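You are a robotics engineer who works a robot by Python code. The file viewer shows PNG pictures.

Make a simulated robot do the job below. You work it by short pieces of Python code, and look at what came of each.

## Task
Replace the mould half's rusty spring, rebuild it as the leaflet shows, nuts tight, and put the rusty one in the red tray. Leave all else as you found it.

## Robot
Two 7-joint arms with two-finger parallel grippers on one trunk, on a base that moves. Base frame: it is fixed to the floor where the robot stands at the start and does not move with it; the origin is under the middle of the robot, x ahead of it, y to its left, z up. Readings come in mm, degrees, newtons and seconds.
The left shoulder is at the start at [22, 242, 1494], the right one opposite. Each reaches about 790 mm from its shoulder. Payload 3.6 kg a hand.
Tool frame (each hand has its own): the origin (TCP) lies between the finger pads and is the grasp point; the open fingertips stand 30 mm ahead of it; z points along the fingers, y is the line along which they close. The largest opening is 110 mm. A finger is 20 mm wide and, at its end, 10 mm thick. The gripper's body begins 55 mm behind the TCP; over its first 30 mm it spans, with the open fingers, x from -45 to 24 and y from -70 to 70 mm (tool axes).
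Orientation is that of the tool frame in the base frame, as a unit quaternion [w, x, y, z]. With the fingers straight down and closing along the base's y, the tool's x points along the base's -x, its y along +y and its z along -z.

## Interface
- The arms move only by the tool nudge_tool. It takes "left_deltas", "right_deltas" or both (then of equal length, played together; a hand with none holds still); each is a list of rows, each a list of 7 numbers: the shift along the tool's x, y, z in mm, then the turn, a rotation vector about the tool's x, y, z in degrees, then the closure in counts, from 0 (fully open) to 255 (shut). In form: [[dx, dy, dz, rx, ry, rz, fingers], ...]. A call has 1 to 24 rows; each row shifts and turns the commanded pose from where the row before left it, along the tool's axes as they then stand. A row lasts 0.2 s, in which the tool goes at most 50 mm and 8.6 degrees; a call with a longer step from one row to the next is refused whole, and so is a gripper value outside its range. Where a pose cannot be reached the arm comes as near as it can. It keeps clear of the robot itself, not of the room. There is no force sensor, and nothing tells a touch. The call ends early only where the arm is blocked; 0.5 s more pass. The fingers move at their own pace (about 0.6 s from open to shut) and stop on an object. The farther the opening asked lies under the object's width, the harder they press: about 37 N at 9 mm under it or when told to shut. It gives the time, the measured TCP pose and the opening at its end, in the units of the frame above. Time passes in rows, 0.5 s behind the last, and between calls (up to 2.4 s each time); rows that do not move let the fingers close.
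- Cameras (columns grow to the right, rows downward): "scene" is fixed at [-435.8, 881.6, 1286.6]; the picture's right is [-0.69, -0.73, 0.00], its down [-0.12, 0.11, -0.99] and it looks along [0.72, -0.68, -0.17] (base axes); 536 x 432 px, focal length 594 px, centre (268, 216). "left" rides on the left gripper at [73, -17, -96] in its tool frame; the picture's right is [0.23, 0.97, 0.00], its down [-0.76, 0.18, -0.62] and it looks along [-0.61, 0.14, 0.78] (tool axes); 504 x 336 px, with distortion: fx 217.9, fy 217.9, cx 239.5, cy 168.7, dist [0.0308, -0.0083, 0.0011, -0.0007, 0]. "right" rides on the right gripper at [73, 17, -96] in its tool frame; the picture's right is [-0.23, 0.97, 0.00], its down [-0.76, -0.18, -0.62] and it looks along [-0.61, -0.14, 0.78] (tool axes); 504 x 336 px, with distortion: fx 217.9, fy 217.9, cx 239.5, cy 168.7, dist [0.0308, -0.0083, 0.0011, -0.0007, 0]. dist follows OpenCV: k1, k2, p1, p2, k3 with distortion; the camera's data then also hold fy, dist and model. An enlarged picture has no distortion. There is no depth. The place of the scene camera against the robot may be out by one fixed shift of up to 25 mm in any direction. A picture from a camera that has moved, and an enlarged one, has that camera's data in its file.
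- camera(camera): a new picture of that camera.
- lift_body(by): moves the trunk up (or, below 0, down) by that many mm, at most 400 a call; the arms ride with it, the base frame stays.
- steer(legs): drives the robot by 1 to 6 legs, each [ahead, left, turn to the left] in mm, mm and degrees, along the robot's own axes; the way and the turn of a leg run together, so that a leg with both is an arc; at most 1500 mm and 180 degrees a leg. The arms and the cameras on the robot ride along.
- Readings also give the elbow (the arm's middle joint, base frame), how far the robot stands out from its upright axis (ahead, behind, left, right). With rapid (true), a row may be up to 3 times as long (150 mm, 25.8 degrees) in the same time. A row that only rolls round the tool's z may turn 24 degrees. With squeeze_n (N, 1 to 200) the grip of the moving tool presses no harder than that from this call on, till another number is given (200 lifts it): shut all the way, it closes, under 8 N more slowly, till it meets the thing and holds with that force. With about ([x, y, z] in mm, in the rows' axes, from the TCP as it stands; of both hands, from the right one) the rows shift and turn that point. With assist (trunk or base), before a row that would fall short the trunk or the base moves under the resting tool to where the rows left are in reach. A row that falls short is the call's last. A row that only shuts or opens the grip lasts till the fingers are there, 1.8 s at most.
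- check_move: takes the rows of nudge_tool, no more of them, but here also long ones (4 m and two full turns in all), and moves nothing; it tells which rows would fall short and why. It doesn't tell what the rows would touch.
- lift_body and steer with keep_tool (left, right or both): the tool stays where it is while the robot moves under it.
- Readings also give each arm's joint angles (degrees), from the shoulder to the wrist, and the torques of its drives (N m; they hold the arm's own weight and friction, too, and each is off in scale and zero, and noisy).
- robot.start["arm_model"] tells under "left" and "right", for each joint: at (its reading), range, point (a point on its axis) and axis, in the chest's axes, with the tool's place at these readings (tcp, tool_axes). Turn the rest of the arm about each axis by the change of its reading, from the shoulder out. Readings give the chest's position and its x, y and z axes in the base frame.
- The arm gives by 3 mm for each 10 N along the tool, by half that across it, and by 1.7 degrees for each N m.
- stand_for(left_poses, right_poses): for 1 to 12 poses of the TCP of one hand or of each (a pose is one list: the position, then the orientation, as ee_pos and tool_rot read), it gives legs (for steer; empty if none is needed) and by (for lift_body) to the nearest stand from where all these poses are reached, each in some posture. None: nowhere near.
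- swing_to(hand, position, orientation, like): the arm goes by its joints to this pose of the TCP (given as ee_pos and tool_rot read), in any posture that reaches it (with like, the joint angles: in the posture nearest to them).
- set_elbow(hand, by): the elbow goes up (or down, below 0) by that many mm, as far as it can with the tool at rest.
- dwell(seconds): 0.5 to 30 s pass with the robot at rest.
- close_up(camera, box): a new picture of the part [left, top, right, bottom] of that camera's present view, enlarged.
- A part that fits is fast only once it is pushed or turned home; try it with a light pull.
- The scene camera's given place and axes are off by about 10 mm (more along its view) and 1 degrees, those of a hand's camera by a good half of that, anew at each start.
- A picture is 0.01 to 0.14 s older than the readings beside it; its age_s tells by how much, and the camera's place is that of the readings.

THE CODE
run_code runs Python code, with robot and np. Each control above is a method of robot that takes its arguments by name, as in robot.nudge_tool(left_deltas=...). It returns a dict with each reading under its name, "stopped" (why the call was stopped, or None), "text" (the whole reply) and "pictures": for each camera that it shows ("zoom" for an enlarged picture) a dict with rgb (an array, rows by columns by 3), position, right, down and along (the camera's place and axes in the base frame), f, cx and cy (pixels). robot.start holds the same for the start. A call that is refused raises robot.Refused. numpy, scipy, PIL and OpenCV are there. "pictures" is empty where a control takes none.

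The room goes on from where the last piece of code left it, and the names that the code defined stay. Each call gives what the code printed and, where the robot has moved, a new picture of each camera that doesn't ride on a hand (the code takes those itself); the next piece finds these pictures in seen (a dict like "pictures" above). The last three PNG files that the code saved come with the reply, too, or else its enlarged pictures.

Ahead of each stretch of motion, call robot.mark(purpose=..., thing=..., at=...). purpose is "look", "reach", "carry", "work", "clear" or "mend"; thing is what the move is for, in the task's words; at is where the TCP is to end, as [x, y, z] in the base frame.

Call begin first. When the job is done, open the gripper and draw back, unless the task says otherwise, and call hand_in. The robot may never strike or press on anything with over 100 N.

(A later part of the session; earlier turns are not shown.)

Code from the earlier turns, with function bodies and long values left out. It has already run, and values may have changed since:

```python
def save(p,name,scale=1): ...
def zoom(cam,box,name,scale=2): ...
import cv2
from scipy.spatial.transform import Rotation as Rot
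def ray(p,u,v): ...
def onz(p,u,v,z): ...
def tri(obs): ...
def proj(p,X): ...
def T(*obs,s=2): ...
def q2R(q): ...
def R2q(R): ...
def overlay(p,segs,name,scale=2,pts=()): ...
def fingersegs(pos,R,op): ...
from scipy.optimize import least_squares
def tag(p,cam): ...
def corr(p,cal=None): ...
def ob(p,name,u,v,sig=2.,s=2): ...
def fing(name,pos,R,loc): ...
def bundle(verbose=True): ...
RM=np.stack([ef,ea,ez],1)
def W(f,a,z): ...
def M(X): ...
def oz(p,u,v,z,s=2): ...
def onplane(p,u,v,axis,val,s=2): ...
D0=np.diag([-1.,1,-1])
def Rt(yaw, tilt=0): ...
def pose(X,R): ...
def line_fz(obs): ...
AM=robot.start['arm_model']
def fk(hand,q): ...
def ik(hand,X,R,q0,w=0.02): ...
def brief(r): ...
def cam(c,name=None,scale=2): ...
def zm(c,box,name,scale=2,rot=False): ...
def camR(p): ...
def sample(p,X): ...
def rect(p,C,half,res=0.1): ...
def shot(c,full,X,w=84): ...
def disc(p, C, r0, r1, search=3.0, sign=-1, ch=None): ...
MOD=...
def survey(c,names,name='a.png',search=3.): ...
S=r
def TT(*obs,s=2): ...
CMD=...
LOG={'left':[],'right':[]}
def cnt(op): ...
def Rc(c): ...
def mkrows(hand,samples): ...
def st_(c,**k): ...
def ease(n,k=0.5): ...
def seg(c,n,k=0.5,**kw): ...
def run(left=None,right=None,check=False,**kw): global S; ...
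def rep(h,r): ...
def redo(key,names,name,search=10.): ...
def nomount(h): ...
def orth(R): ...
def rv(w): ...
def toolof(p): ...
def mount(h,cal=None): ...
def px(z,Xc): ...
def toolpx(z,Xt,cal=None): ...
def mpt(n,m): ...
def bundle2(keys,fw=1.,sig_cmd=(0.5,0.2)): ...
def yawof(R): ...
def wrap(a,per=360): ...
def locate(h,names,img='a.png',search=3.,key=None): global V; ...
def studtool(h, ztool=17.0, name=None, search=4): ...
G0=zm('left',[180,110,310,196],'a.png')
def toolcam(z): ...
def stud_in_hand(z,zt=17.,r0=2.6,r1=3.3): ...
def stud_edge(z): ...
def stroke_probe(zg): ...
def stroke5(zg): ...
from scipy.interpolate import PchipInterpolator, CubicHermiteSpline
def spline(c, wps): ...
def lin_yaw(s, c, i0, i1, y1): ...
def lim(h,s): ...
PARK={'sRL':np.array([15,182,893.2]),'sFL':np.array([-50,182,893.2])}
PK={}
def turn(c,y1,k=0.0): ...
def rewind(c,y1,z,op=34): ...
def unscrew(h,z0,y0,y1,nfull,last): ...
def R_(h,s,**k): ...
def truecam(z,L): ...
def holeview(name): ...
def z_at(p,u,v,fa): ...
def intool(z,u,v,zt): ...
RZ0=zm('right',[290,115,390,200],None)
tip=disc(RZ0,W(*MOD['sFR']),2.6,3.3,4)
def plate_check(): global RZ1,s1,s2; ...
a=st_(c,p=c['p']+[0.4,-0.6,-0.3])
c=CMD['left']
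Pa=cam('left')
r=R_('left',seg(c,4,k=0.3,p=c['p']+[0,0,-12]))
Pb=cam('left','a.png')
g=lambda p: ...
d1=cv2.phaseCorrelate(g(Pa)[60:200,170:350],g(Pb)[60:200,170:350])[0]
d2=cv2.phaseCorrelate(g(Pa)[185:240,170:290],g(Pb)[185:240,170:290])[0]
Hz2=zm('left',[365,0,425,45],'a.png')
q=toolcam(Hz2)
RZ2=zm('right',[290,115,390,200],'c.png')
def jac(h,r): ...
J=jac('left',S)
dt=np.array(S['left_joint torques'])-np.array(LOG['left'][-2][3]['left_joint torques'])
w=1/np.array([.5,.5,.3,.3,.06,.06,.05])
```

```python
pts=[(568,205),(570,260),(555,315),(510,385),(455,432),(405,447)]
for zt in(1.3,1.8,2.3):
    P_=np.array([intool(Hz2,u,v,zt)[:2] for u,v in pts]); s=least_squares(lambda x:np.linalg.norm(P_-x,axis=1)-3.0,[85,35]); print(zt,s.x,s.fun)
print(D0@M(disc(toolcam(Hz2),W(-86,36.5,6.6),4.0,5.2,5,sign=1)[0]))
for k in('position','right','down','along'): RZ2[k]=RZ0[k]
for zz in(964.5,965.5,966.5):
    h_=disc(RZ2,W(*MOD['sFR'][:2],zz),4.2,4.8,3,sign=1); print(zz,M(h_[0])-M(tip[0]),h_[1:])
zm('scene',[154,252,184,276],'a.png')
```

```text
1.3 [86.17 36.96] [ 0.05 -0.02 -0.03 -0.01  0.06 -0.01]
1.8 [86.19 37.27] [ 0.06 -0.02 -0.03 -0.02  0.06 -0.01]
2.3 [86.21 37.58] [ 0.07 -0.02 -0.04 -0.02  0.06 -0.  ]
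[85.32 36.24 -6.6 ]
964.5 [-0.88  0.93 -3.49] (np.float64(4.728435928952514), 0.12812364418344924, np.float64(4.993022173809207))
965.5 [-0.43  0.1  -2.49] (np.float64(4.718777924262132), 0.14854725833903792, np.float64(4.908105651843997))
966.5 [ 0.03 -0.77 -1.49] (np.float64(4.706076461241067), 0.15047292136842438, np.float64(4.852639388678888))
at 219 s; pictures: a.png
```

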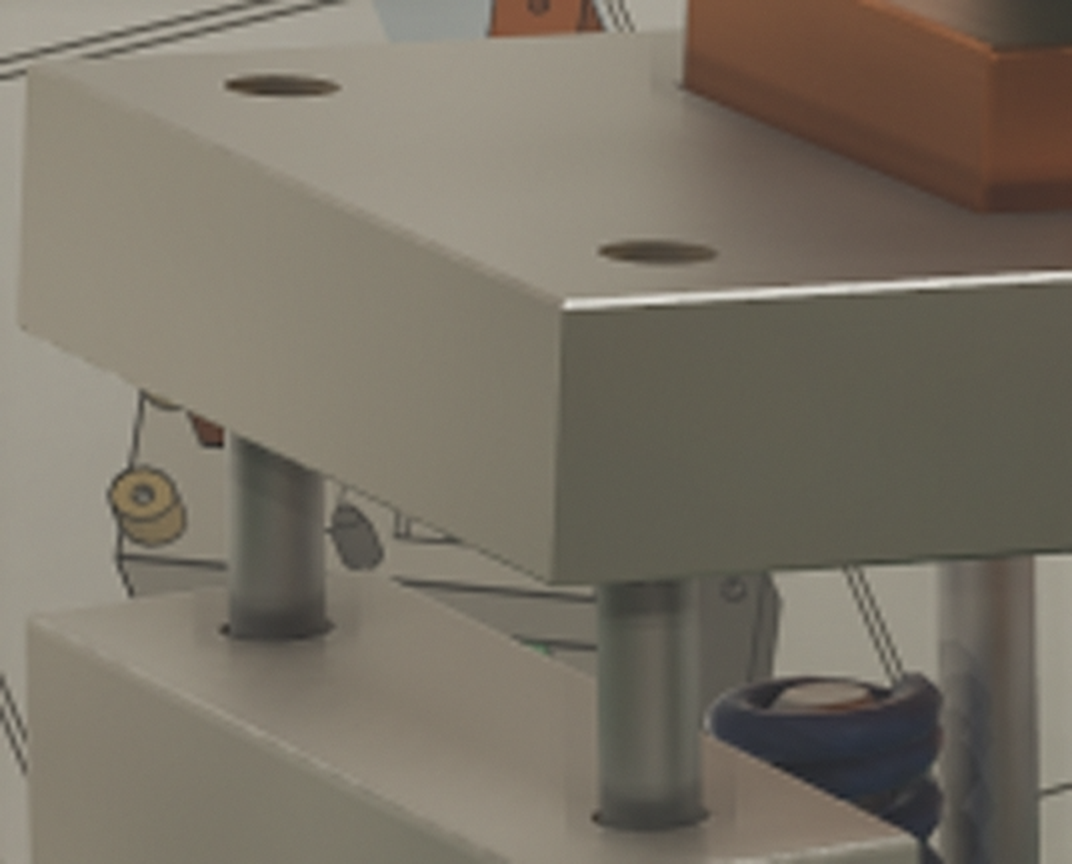

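```python
def Rc(c): return RM@Rot.from_euler('x',c.get('roll',0.),degrees=True).as_matrix()@RM.T@Rt(c['yaw'],c['tilt'])
for h in CMD: CMD[h]['roll']=0.
def spline(c,wps):
    ks=[0]; ss=[st_(c)]
    for n,kw in wps: ks.append(n); ss.append(st_(ss[-1],**kw))
    Y=np.array([[*s['p'],s['yaw'],s['tilt'],s['op'],s['roll']] for s in ss]); dY=PchipInterpolator(ks,Y).derivative()(ks); dY[0]*=0.3; dY[-1]=0
    f=CubicHermiteSpline(ks,Y,dY)
    return [dict(p=y[:3],yaw=float(y[3]),tilt=float(y[4]),op=float(y[5]),roll=float(y[6])) for y in f(np.arange(1,ks[-1]+1))]
robot.mark(purpose='mend',thing='the top plate, hung on the left studs',at=[float(x) for x in W(-2.6,1,974)])
c=CMD['left']
R_('left',seg(c,5,p=[c['p'][0]+0.6,c['p'][1]+0.3,974.0],roll=-2.4,yaw=c['yaw']-0.2))
def plate_check2():
    global Hz2,RZ2
    Hz2=zm('left',[365,0,425,45],'a.png'); RZ2=zm('right',[290,115,390,200],None)
    s1=zm('scene',[148,245,198,285],'b.png'); s2=zm('scene',[200,240,250,280],'c.png')
    print('hole in hand',D0@M(disc(toolcam(Hz2),W(-86,36.5,6.6),4.0,5.2,5,sign=1)[0]))
    for k in('position','right','down','along'): RZ2[k]=RZ0[k]
    z0=CMD['left']['p'][2]+2.8
    for zz in(z0-1,z0,z0+1):
        h_=disc(RZ2,W(*MOD['sFR'][:2],zz),4.2,4.8,4,sign=1); d=M(h_[0])-M(tip[0]); print(round(zz,1),d,np.round(h_[1:3],2),'scene-left',round(0.452*d[0]+0.89*d[1],2))
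plate_check2()
```

```text
t 220.0 left cmd [ -2.57   1.06 974.  ] yaw -89.8 | err [ 0.52 -1.29  0.  ] [ 0.43  0.14 -0.05] open 103.8 
   q [29.6, 10.9, -55.9, 83.7, 66.4, -110.3, -2.5] tq [18.63, -3.82, 6.9, 10.27, -0.08, -0.07, -0.01] chest z 1442.7
hole in hand [85.2  36.79 -6.6 ]
975.8 [ 1.03 -0.91  7.81] [4.49 0.04] scene-left -0.34
976.8 [ 1.53 -1.84  8.81] [4.46 0.03] scene-left -0.95
977.8 [ 2.01 -2.79  9.81] [4.44 0.03] scene-left -1.57
at 220 s; pictures: scene, a.png, b.png, c.png
```

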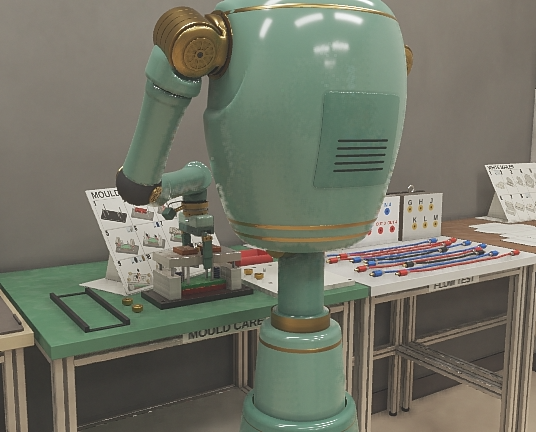

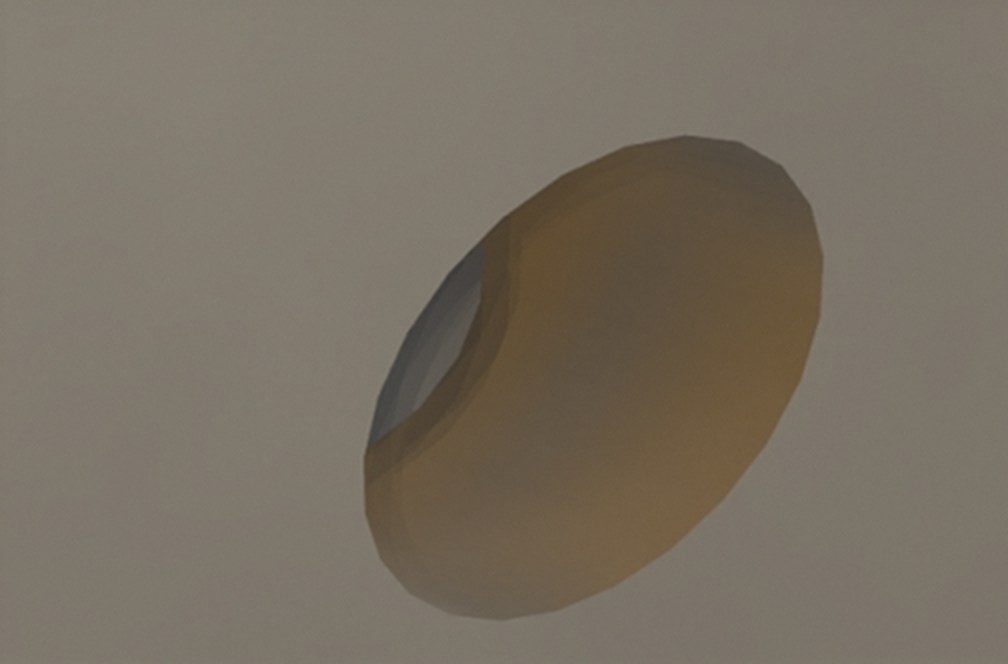

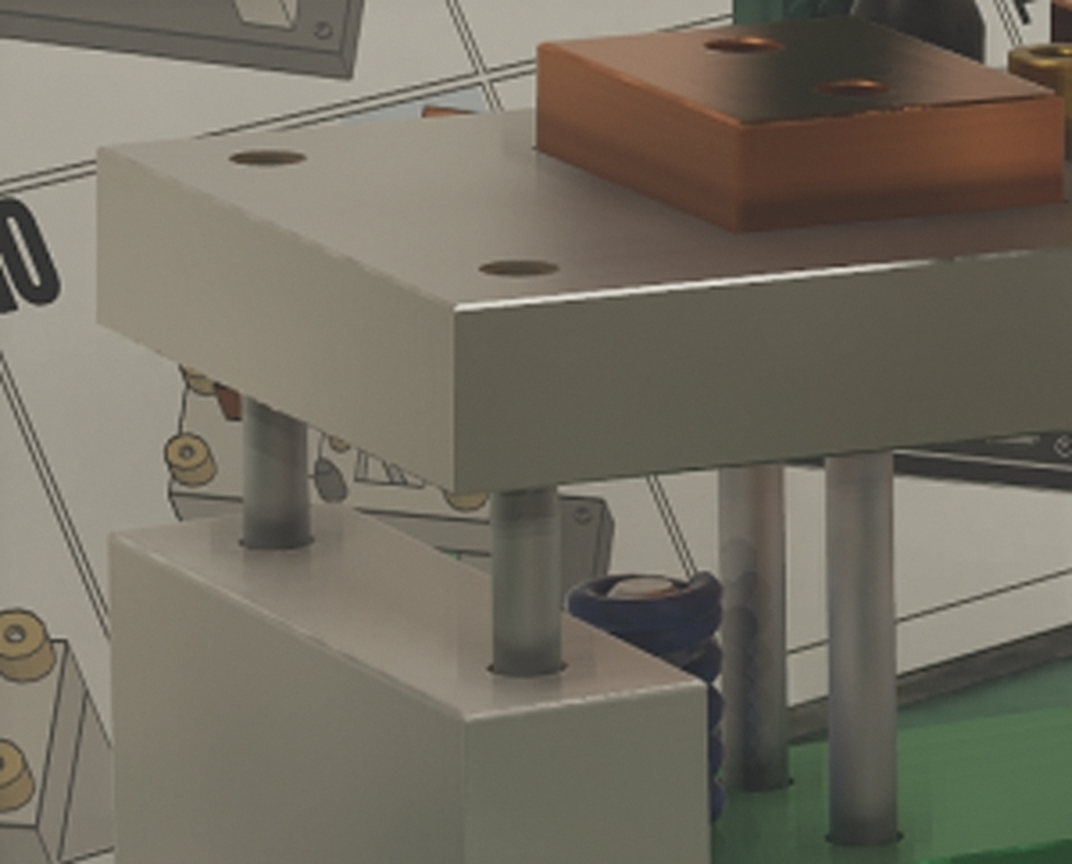

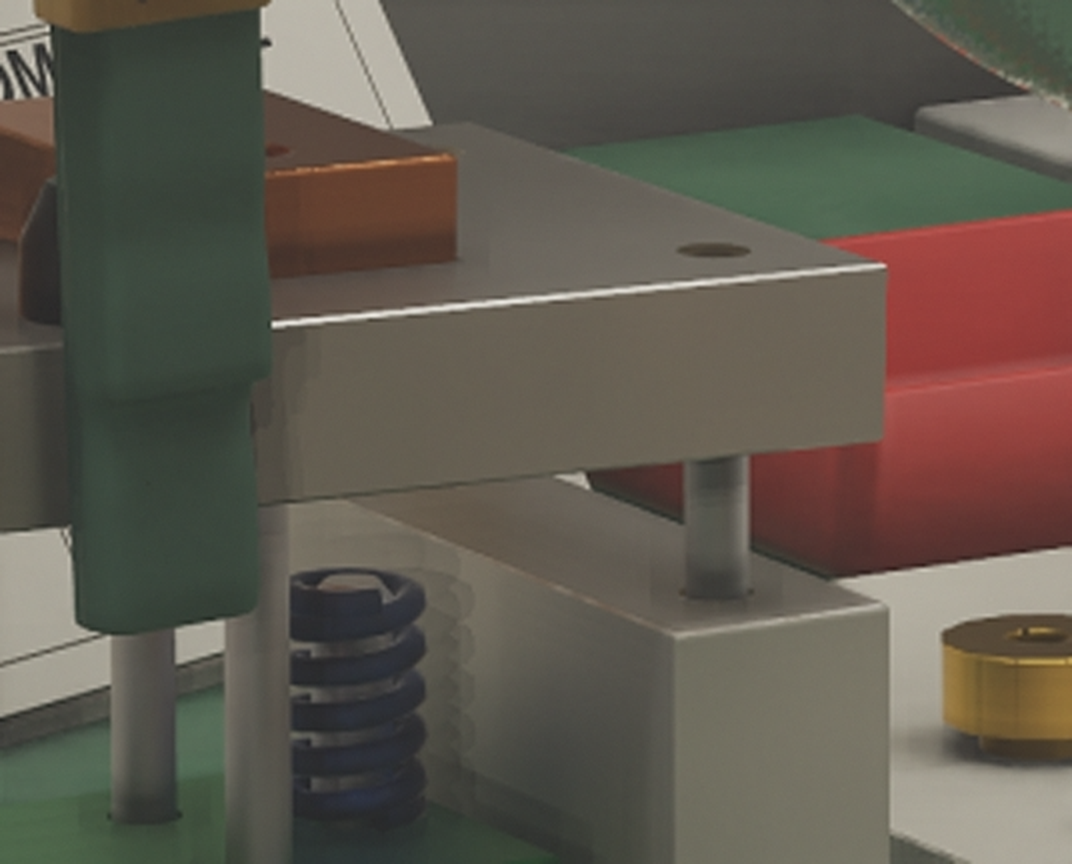

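```python
pts=[(481,290),(473,325),(455,365),(420,405),(372,443)]
for zh in(-7.0,-7.5,-8):
    h_=disc(toolcam(Hz2),W(-86,36.5,-zh),4.0,5.2,5,sign=1); hc=D0@M(h_[0])
    P_=np.array([intool(Hz2,u,v,zh+11)[:2] for u,v in pts]); s=least_squares(lambda x:np.linalg.norm(P_-x,axis=1)-3.0,[85,36]); print(zh,hc,round(h_[1],3),s.x-hc[:2],s.fun)
def wrench(h,r,ref):
    J=jac(h,r); dt=np.array(r[h+'_joint torques'])-np.array(ref); w=1/np.array([.5,.5,.3,.3,.06,.06,.05]); return -np.linalg.lstsq(J*w[:,None],dt*w,rcond=None)[0]
TREF=np.mean([l[3]['left_joint torques'] for l in LOG['left'][-5:-2]],0); print(TREF,wrench('left',S,TREF))
```

```text
-7.0 [85.19 36.55 -7.  ] 4.646 [0.33 0.16] [-0.03  0.01  0.05 -0.03 -0.  ]
-7.5 [85.17 36.23 -7.5 ] 4.62 [0.33 0.18] [-0.03  0.01  0.05 -0.03 -0.01]
-8 [85.15 35.92 -8.  ] 4.592 [0.33 0.2 ] [-0.03  0.01  0.05 -0.03 -0.01]
[18.42 -5.38  6.7  10.76  0.06 -0.1   0.  ] [-0.39 -2.72  1.27  0.56  0.14  0.02]
at 220 s; pictures: none, as the robot has not moved
```

```python
c=CMD['left']; a=st_(c,p=c['p']+[0.05,-0.7,0])
R_('left',[a]+seg(a,4,k=0.3,p=a['p']+[0,0.1,-4],roll=-3.3))
plate_check2(); print(wrench('left',S,TREF))
```

```text
t 221.2 left cmd [ -2.52   0.46 970.  ] yaw -89.8 | err [ 0.4   0.21 -1.4 ] [-0.03 -0.06  0.44] open 103.8 
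   q [29.1, 11.2, -55.7, 83.4, 65.7, -108.1, -3.8] tq [18.39, -5.2, 6.58, 10.6, 0.24, 0.24, -0.05] chest z 1442.7
hole in hand [85.2  36.78 -6.6 ]
971.8 [ 0.6  -0.25  3.81] [4.49 0.04] scene-left 0.05
972.8 [ 1.07 -1.17  4.81] [4.47 0.04] scene-left -0.55
973.8 [ 1.55 -2.08  5.81] [4.44 0.05] scene-left -1.15
[-0.73 -0.05  1.81  0.45 -0.02  0.06]
at 221 s; pictures: scene, a.png, b.png, c.png
```

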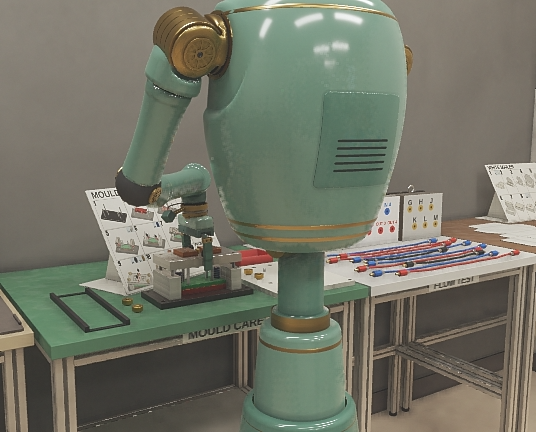

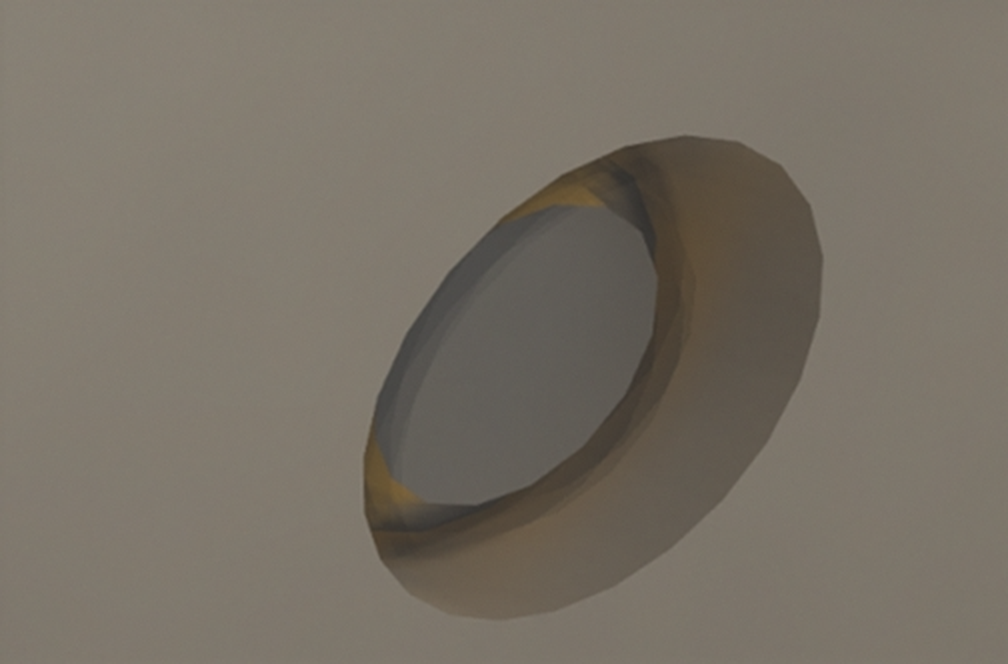

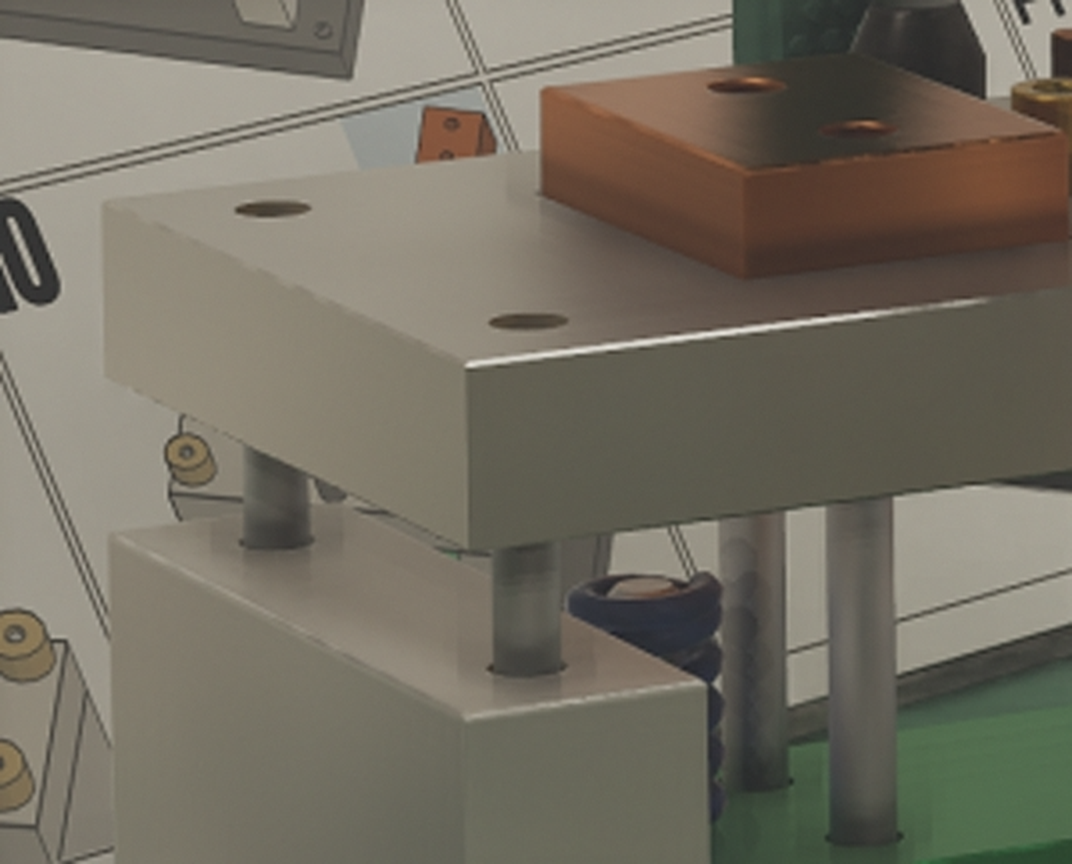

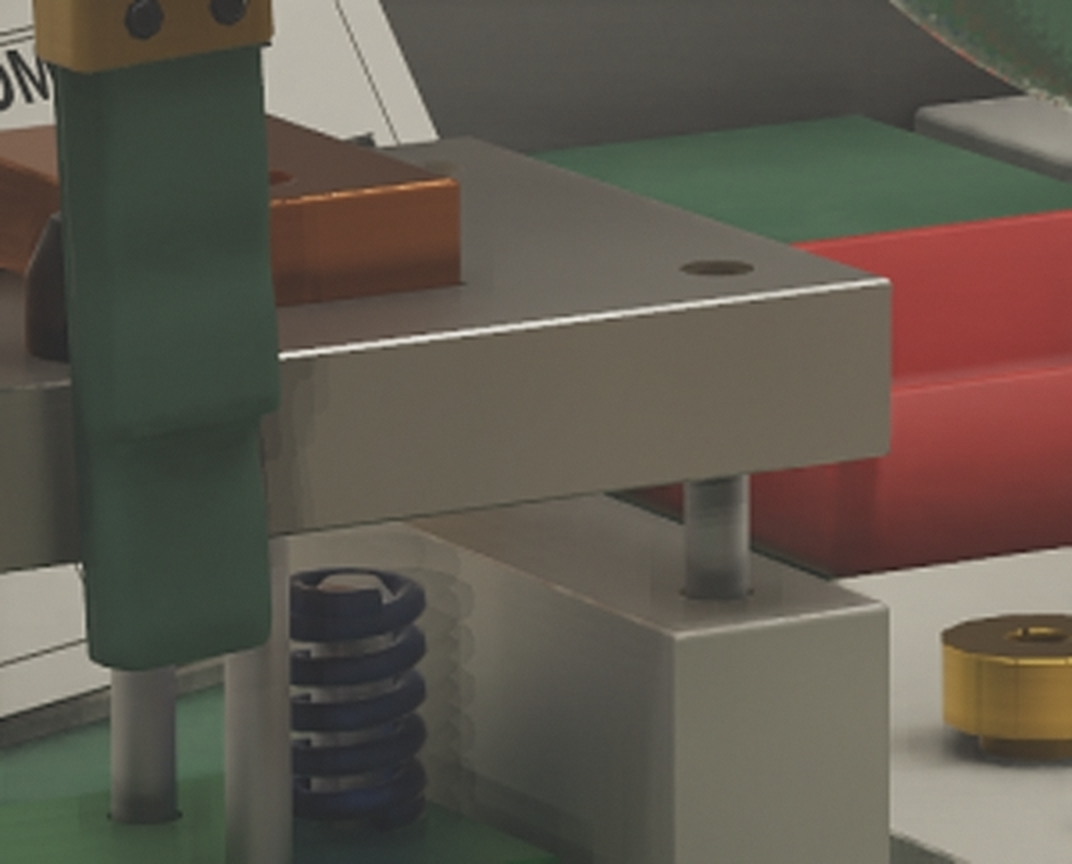

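```python
robot.mark(purpose='carry',thing='the top plate, down onto the spacers',at=[float(x) for x in W(-2.6,0.7,950)])
c=CMD['left']
r=R_('left',seg(c,4,k=0.3,p=c['p']+[0,0.3,-10],yaw=c['yaw']-0.1,roll=-3.4)); w_=wrench('left',r,TREF); print(w_)
if w_[2]<4:
    r=R_('left',seg(CMD['left'],5,k=0.6,p=CMD['left']['p']+[0,0,-10.5])); print(wrench('left',r,TREF))
cam('left','a.png'); s1=zm('scene',[148,245,198,285],'b.png'); s2=zm('scene',[200,240,250,280],'c.png')
```

```text
t 222.4 left cmd [ -2.52   0.76 960.  ] yaw -89.9 | err [-0.04  0.64 -1.  ] [0.13 0.19 0.37] open 103.8 
   q [28.9, 10.9, -56.0, 81.4, 64.4, -105.6, -5.7] tq [17.81, -4.86, 6.52, 10.98, 0.2, 0.06, 0.01] chest z 1442.7
[ 2.85 -2.1  -0.3   0.58  0.52 -0.03]
t 223.5 left cmd [ -2.52   0.76 949.5 ] yaw -89.9 | err [0.77 1.2  0.8 ] [ 0.07 -0.06  0.37] open 103.8 
   q [28.7, 10.7, -56.3, 79.8, 63.1, -103.3, -7.2] tq [16.39, -3.36, 5.47, 9.49, -0.18, 0.23, -0.02] chest z 1442.2
[ 2.4  -2.41  6.94  0.85  1.06 -0.02]
at 223 s; pictures: scene, a.png, b.png, c.png
```

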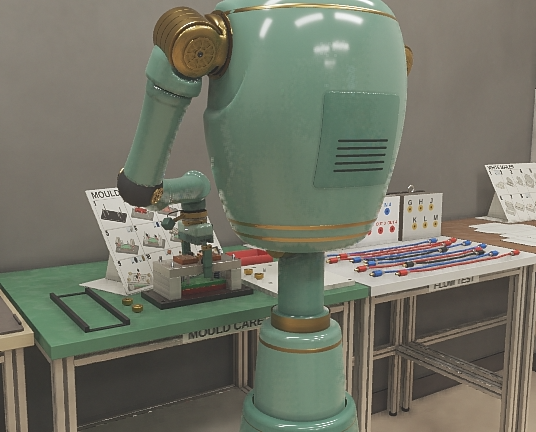

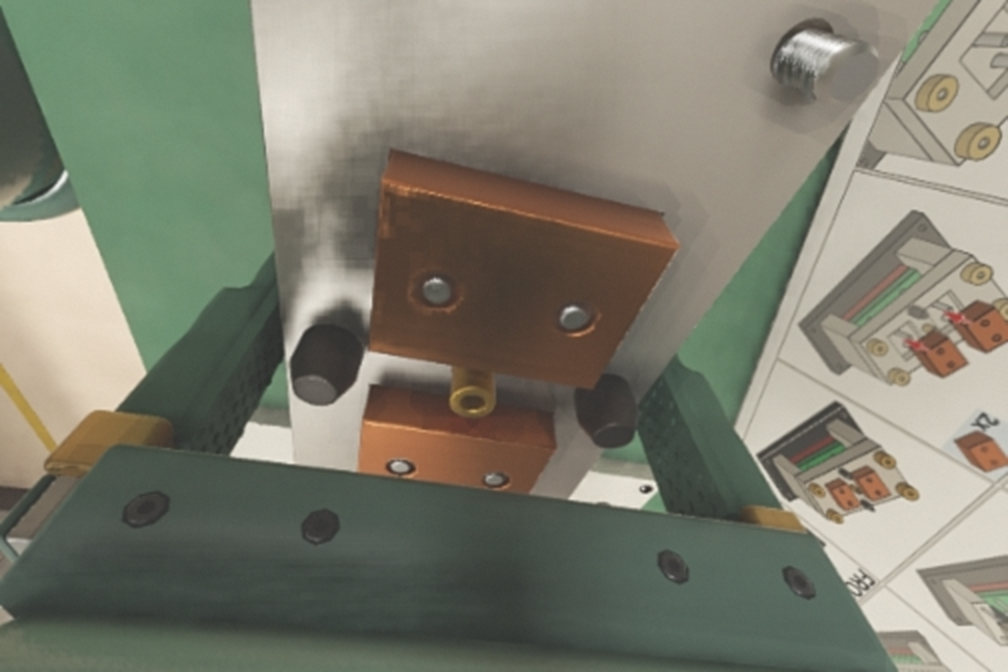

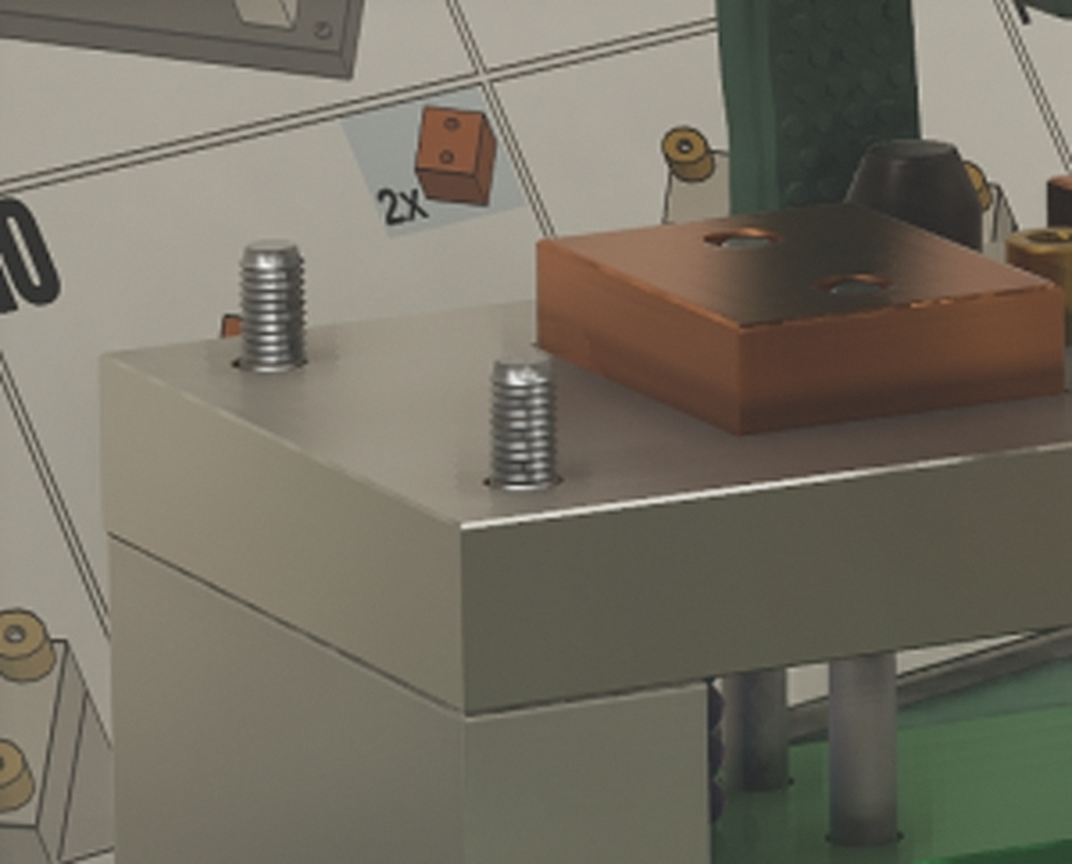

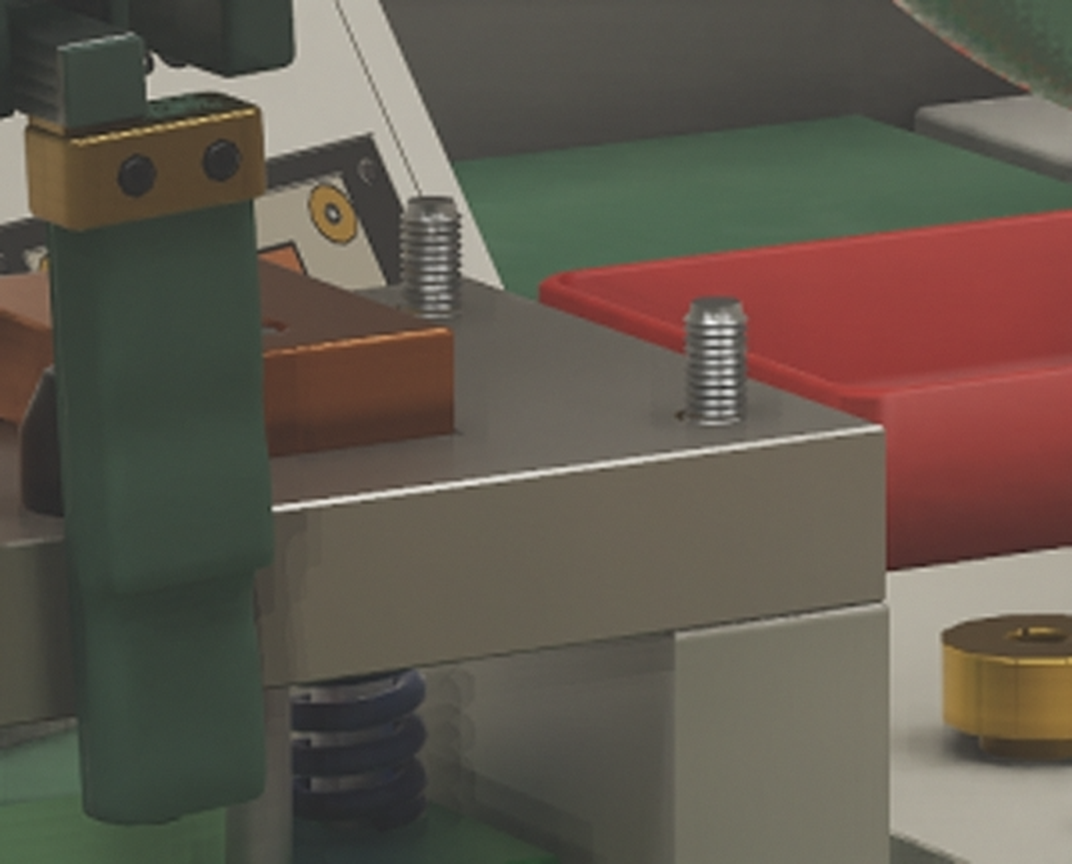

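```python
robot.mark(purpose='clear',thing='the top plate',at=[float(x) for x in W(-2.6,0.7,1005)])
c=CMD['left']; o=st_(c,op=110)
s=[o,o]+spline(o,[(6,dict(p=[c['p'][0],c['p'][1],1008],roll=0.,yaw=-90))])
R_('left',s)
Lc=locate('left',['eFL','eRL','eFR','eRR','sRL'],None); save(Lc['full'],'a.png',2); s1=zm('scene',[138,215,258,312],'b.png')
robot.mark(purpose='reach',thing='the front left nut',at=[float(x) for x in W(*PARK['sFL'])])
c=CMD['left']; pk=PARK['sFL'].copy(); pk[2]=892.3
s=spline(c,[(3,dict(p=[-12,70,1012],op=70)),(7,dict(p=[-46,175,995],op=38)),(10,dict(p=[-50,182,940],op=36)),(13,dict(p=[-50,182,908]))]); print(lim('left',s))
R_('left',s)
N0=zm('left',[180,90,310,176],'c.png')
```

```text
t 225.6 left cmd [  -2.52    0.76 1008.  ] yaw -90.0 | err [-0.4   0.37 -0.7 ] [-0.16 -0.02  0.31] open 109.8 
   q [31.3, 11.0, -55.4, 88.7, 72.2, -120.4, 5.1] tq [12.22, -2.46, 3.57, 5.13, 0.08, -0.19, 0.02] chest z 1442.8
eFL [-18.02  34.74 966.19] r 2.72 e 0.127 sc 6.4
eRL [ 11.85  34.67 966.19] r 2.81 e 0.041 sc 5.4
eFR [-17.76 -33.38 966.19] r 2.70 e 0.002 sc 7.7
eRR [ 12.16 -33.19 966.19] r 2.73 e 0.008 sc 4.7
sRL [ 32.57  86.39 967.99] r 3.18 e 0.118 sc 1.4
left used ['eRL', 'eFR', 'eRR'] chi2 0.3 
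 true [  -2.67    1.01 1006.99] true-cmd [-0.15  0.25 -1.01] dyaw 0.26 lean deg [ 0.07 -0.21]
(13, np.float64(35.1), np.float64(0.0))
t 229.1 left cmd [-50. 182. 908.] yaw -90.0 | err [-0.53  0.03 -0.8 ] [ 0.25 -0.06  0.31] open 36.0 
   q [14.3, 33.3, -46.7, 91.1, 60.9, -92.9, -23.1] tq [9.05, 3.32, 3.86, 4.9, 0.06, -0.05, -0.04] chest z 1442.9
at 229 s; pictures: scene, a.png, b.png, c.png
```

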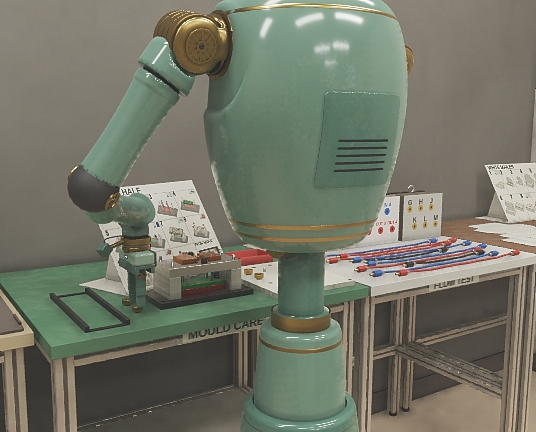

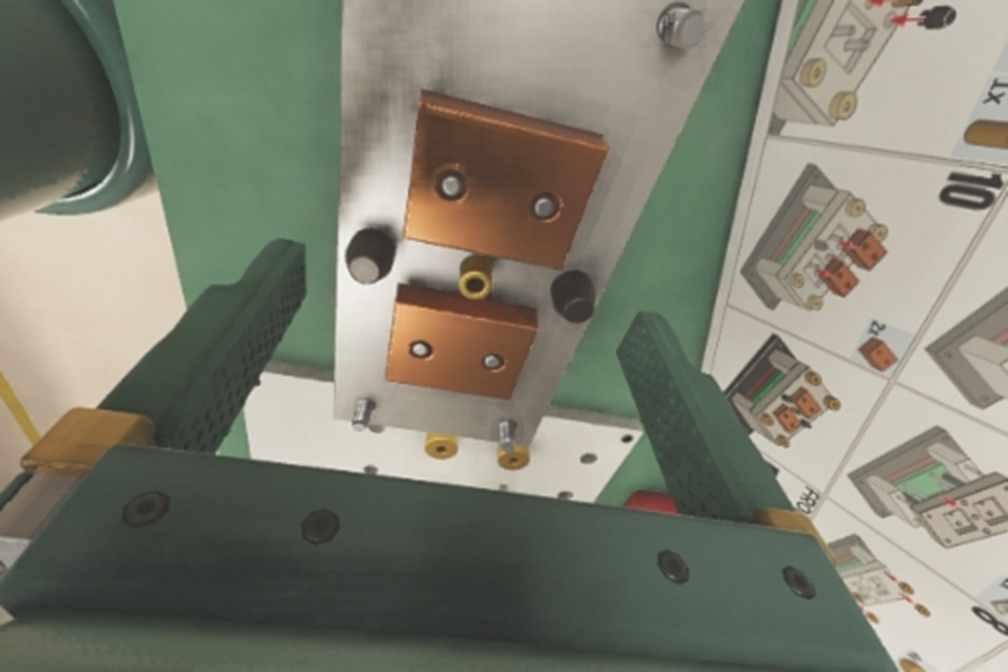

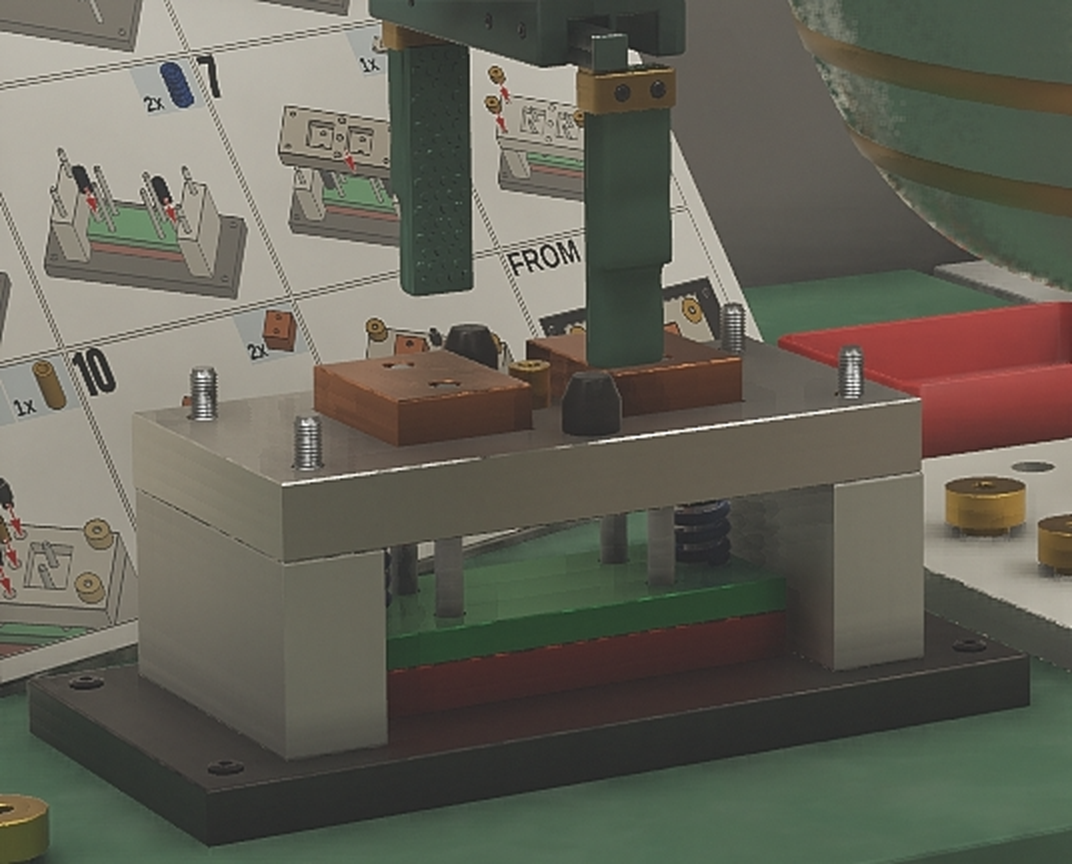

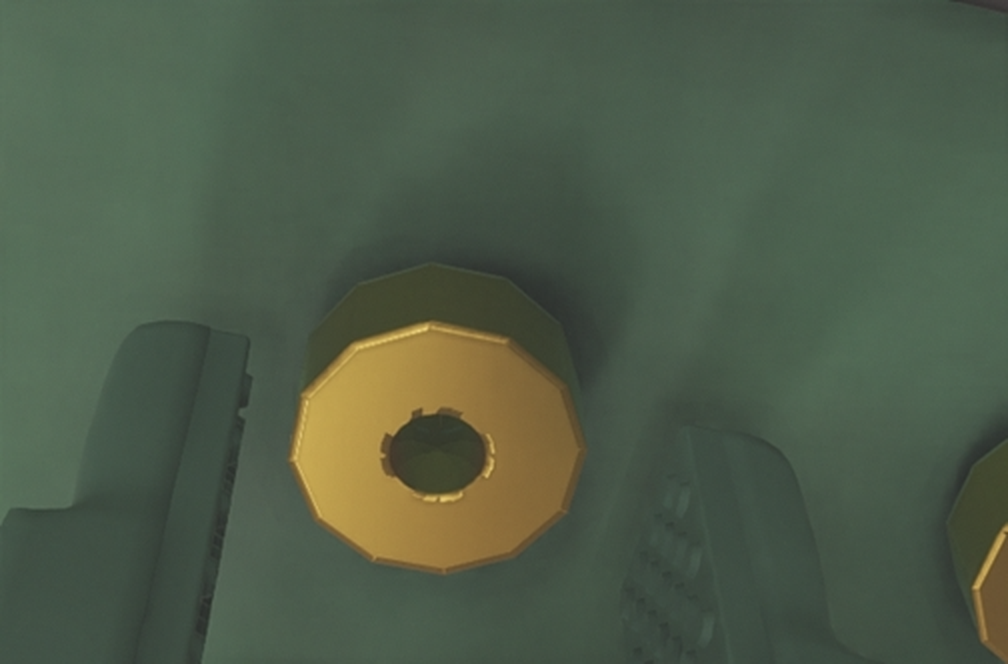

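```python
def nut_in_hand(z,zt,guess=(0,0)):
    # centre of the nut's twelve-sided top, from its far edges and its hole
    q=toolcam(z); best=None
    for sg,ch in((1,[1,0.3,-1]),(-1,[1,0.3,-1]),(1,None),(-1,None)):
        C,r,e,sc=disc(q,W(-guess[0],guess[1],-zt),4.0,4.5,3,sign=sg,ch=ch)
        if abs(r-4.25)<0.25 and (best is None or e<best[2]): best=(D0@M(C),round(r,2),round(e,3))
    return best
print(intool(N0,438,454,32.1),nut_in_hand(N0,32.1),'at release',nut_in_hand(PK['sFL'],15.5),'first grip',nut_in_hand(G0,16.4),intool(G0,444,407,16.4))
e=intool(N0,438,454,32.1); c=CMD['left']; d=RM.T@Rc(c)@np.array([e[0]-0.1,e[1]+0.1,0]); print(d)
R_('left',seg(c,3,p=[c['p'][0]+d[0],c['p'][1]+d[1],892.3],op=34))
robot.mark(purpose='carry',thing='the front left nut, onto its stud',at=[float(x) for x in W(*MOD['sFL'][:2],990)])
run(left=[st_(CMD['left'],op=10)])
N1=zm('left',[180,110,310,196],'a.png'); print(nut_in_hand(N1,16.4))
```

```text
[ 0.53 -0.84 32.1 ] (array([ 0.36, -0.83, 32.1 ]), np.float64(4.35), 0.034) at release (array([ 0.25, -0.36, 15.5 ]), np.float64(4.36), 0.04) first grip (array([ 0.23, -0.1 , 16.4 ]), np.float64(4.44), 0.122) [ 0.55 -0.19 16.4 ]
[-0.74  0.43  0.  ]
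t 230.2 left cmd [-50.74 182.43 892.3 ] yaw -90.0 | err [-0.18  0.55 -1.1 ] [ 0.25 -0.06  0.31] open 34.9 
   q [14.2, 32.2, -47.3, 87.6, 59.0, -89.6, -25.5] tq [8.36, 4.03, 3.68, 5.31, -0.05, -0.12, 0.01] chest z 1443.0
t 230.8 left cmd [-50.74 182.43 892.3 ] yaw -90.0 | err [ 0.01  1.19 -0.6 ] [ 0.25 -0.06  0.31] open 25.1 
   q [14.1, 32.3, -47.3, 87.6, 58.9, -89.4, -25.5] tq [8.26, 4.03, 3.51, 4.9, -0.02, -0.12, -0.04] chest z 1442.9
(array([-0.77, -0.09, 16.4 ]), np.float64(4.34), 0.033)
at 231 s; pictures: scene, a.png
```

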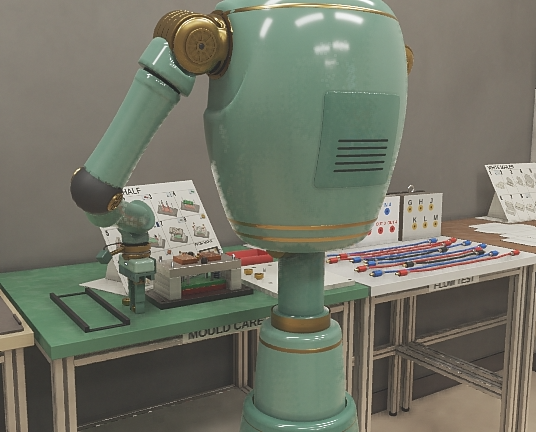

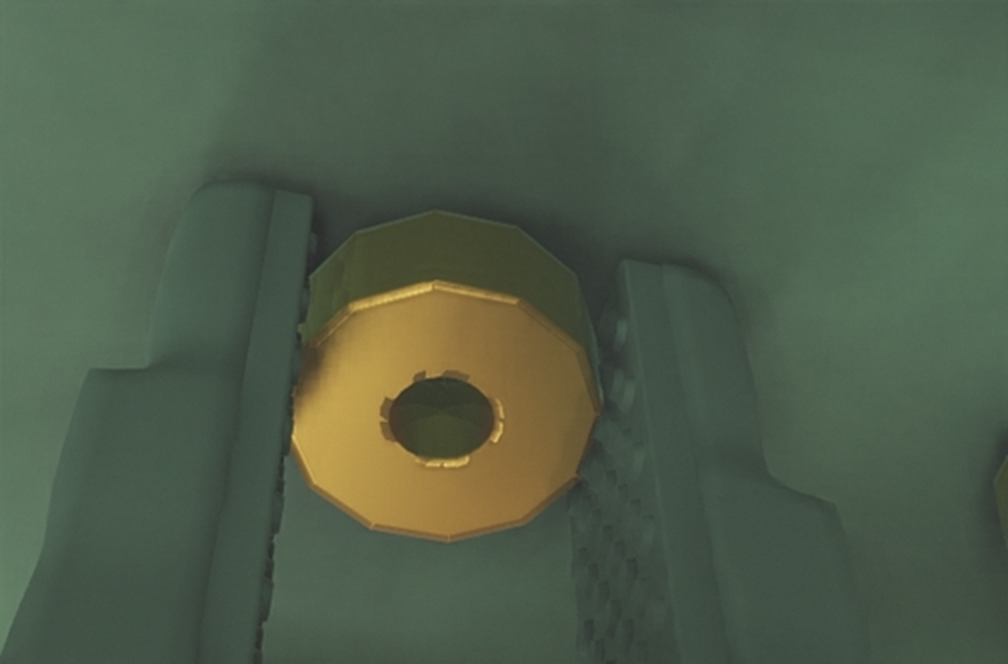

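```python
def over(h,n,yaw,off,z,d):
    R=RM.T@Rt(yaw); return np.array([*MOD[n][:2],z])-R@np.array([off[0],off[1],0])-d
dL=np.array([-0.4,0.1,-0.6]); offN=np.array([-0.5,-0.1])
c=CMD['left']; tg=over('left','sFL',-14.3,offN,1003.5,dL)
s=spline(c,[(2,dict(p=[*c['p'][:2],915])),(6,dict(p=[-48,172,998])),(10,dict(p=[-40,100,1012])),(13,dict(p=tg))]); lin_yaw(s,c,3,12,-14.3); print(lim('left',s))
R_('left',s)
Lc=locate('left',['eFL','eRL','eFR','eRR','sRL','sFR'],'a.png'); print('nut-stud',Lc['p']+RM.T@Lc['R']@np.array([*offN,33])-MOD['sFL'])
N2=zm('left',[180,90,310,176],'b.png'); zm('scene',[152,238,192,270],'c.png')
```

```text
(13, np.float64(25.9), np.float64(8.4))
t 233.9 left cmd [ -39.03   86.33 1004.1 ] yaw -14.3 | err [-1.37 -0.49 -1.  ] [0.   0.11 0.18] open 25.1 
   q [16.8, 19.9, -41.6, 103.6, 71.2, -127.3, 75.3] tq [10.08, 0.16, 2.93, 5.99, 0.1, -0.15, -0.04] chest z 1443.2
eFL [-18.16  35.84 966.19] r 2.74 e 0.067 sc 5.8
eRL [ 11.24  35.7  966.19] r 2.47 e 0.139 sc 2.8
eFR [-18.   -31.08 966.19] r 2.88 e 0.090 sc 5.3
eRR [ 11.46 -30.7  966.19] r 2.98 e 0.127 sc 4.3
sRL [ 35.39  84.01 967.99] r 2.37 e 0.194 sc 2.3
left used ['eFL', 'eFR'] chi2 6.7 
 true [ -39.28   86.76 1003.76] true-cmd [-0.25  0.43 -0.34] dyaw 0.19 lean deg [-0.12  0.09]
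nut-stud [0.08 0.38 2.77]
at 234 s; pictures: scene, a.png, b.png, c.png
```

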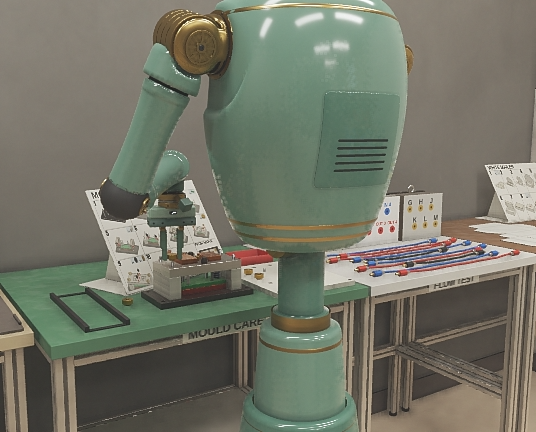

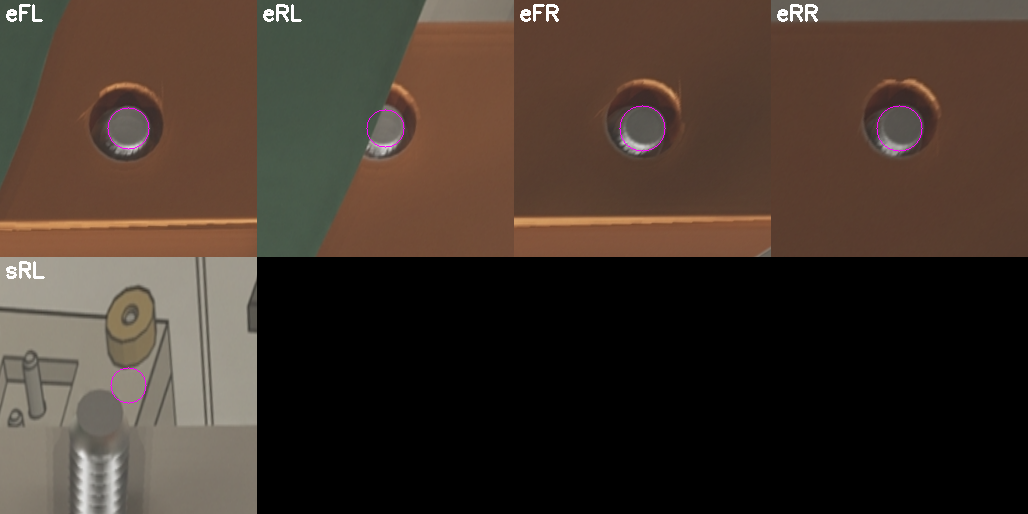

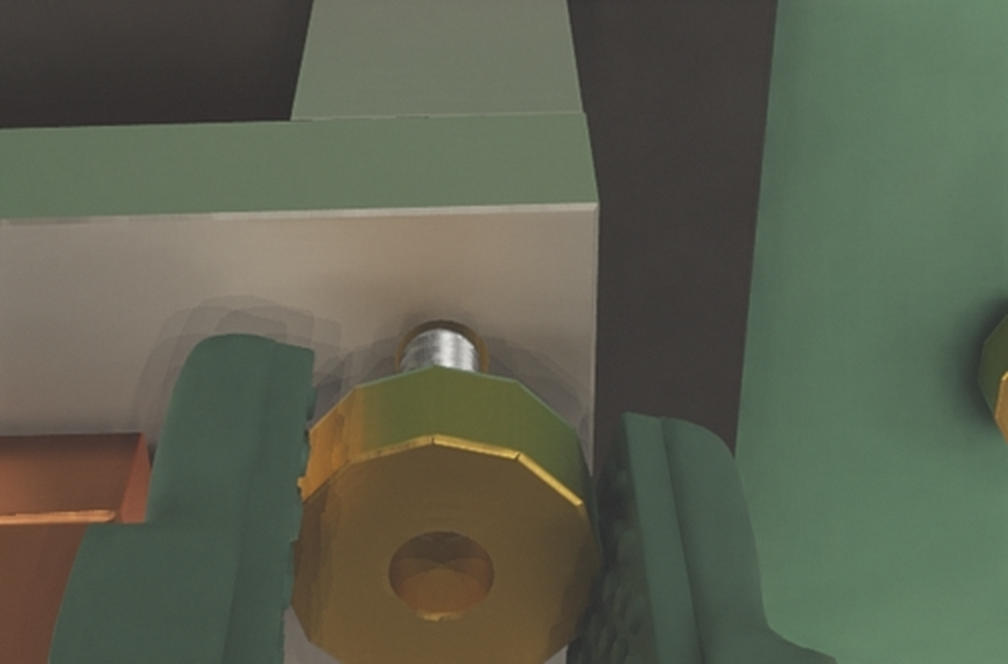

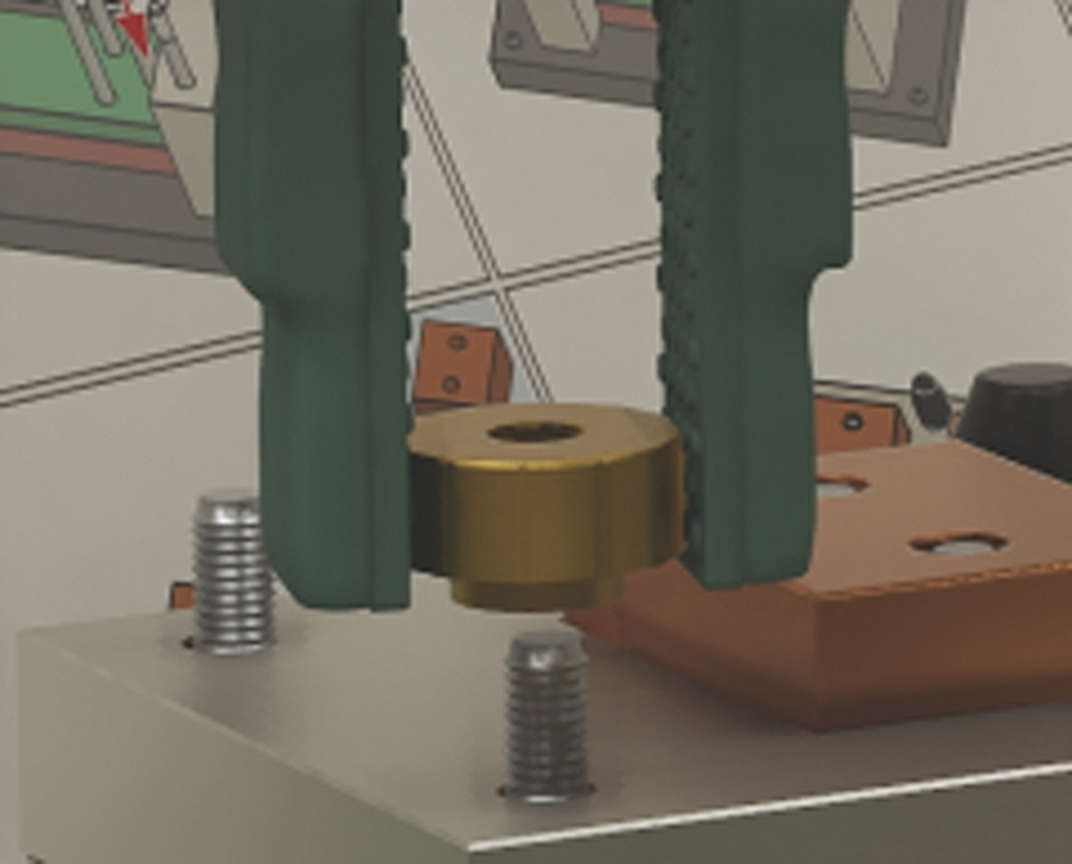

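```python
c=CMD['left']; a=st_(c,p=c['p']+[0.1,-0.7,-1.5])
r=R_('left',[a]+seg(a,5,k=0.4,p=[a['p'][0],a['p'][1],988.6]))
N3=zm('left',[180,110,310,196],'b.png'); zm('scene',[152,238,192,270],'c.png')
```

```text
t 235.3 left cmd [-38.93  85.63 988.6 ] yaw -14.3 | err [-1.17  1.29  2.5 ] [0.   0.11 0.18] open 25.1 
   q [16.5, 19.7, -42.2, 101.3, 68.2, -123.4, 72.4] tq [9.4, -0.05, 2.52, 4.83, -0.13, 0.0, -0.03] chest z 1444.7
at 235 s; pictures: scene, b.png, c.png
```

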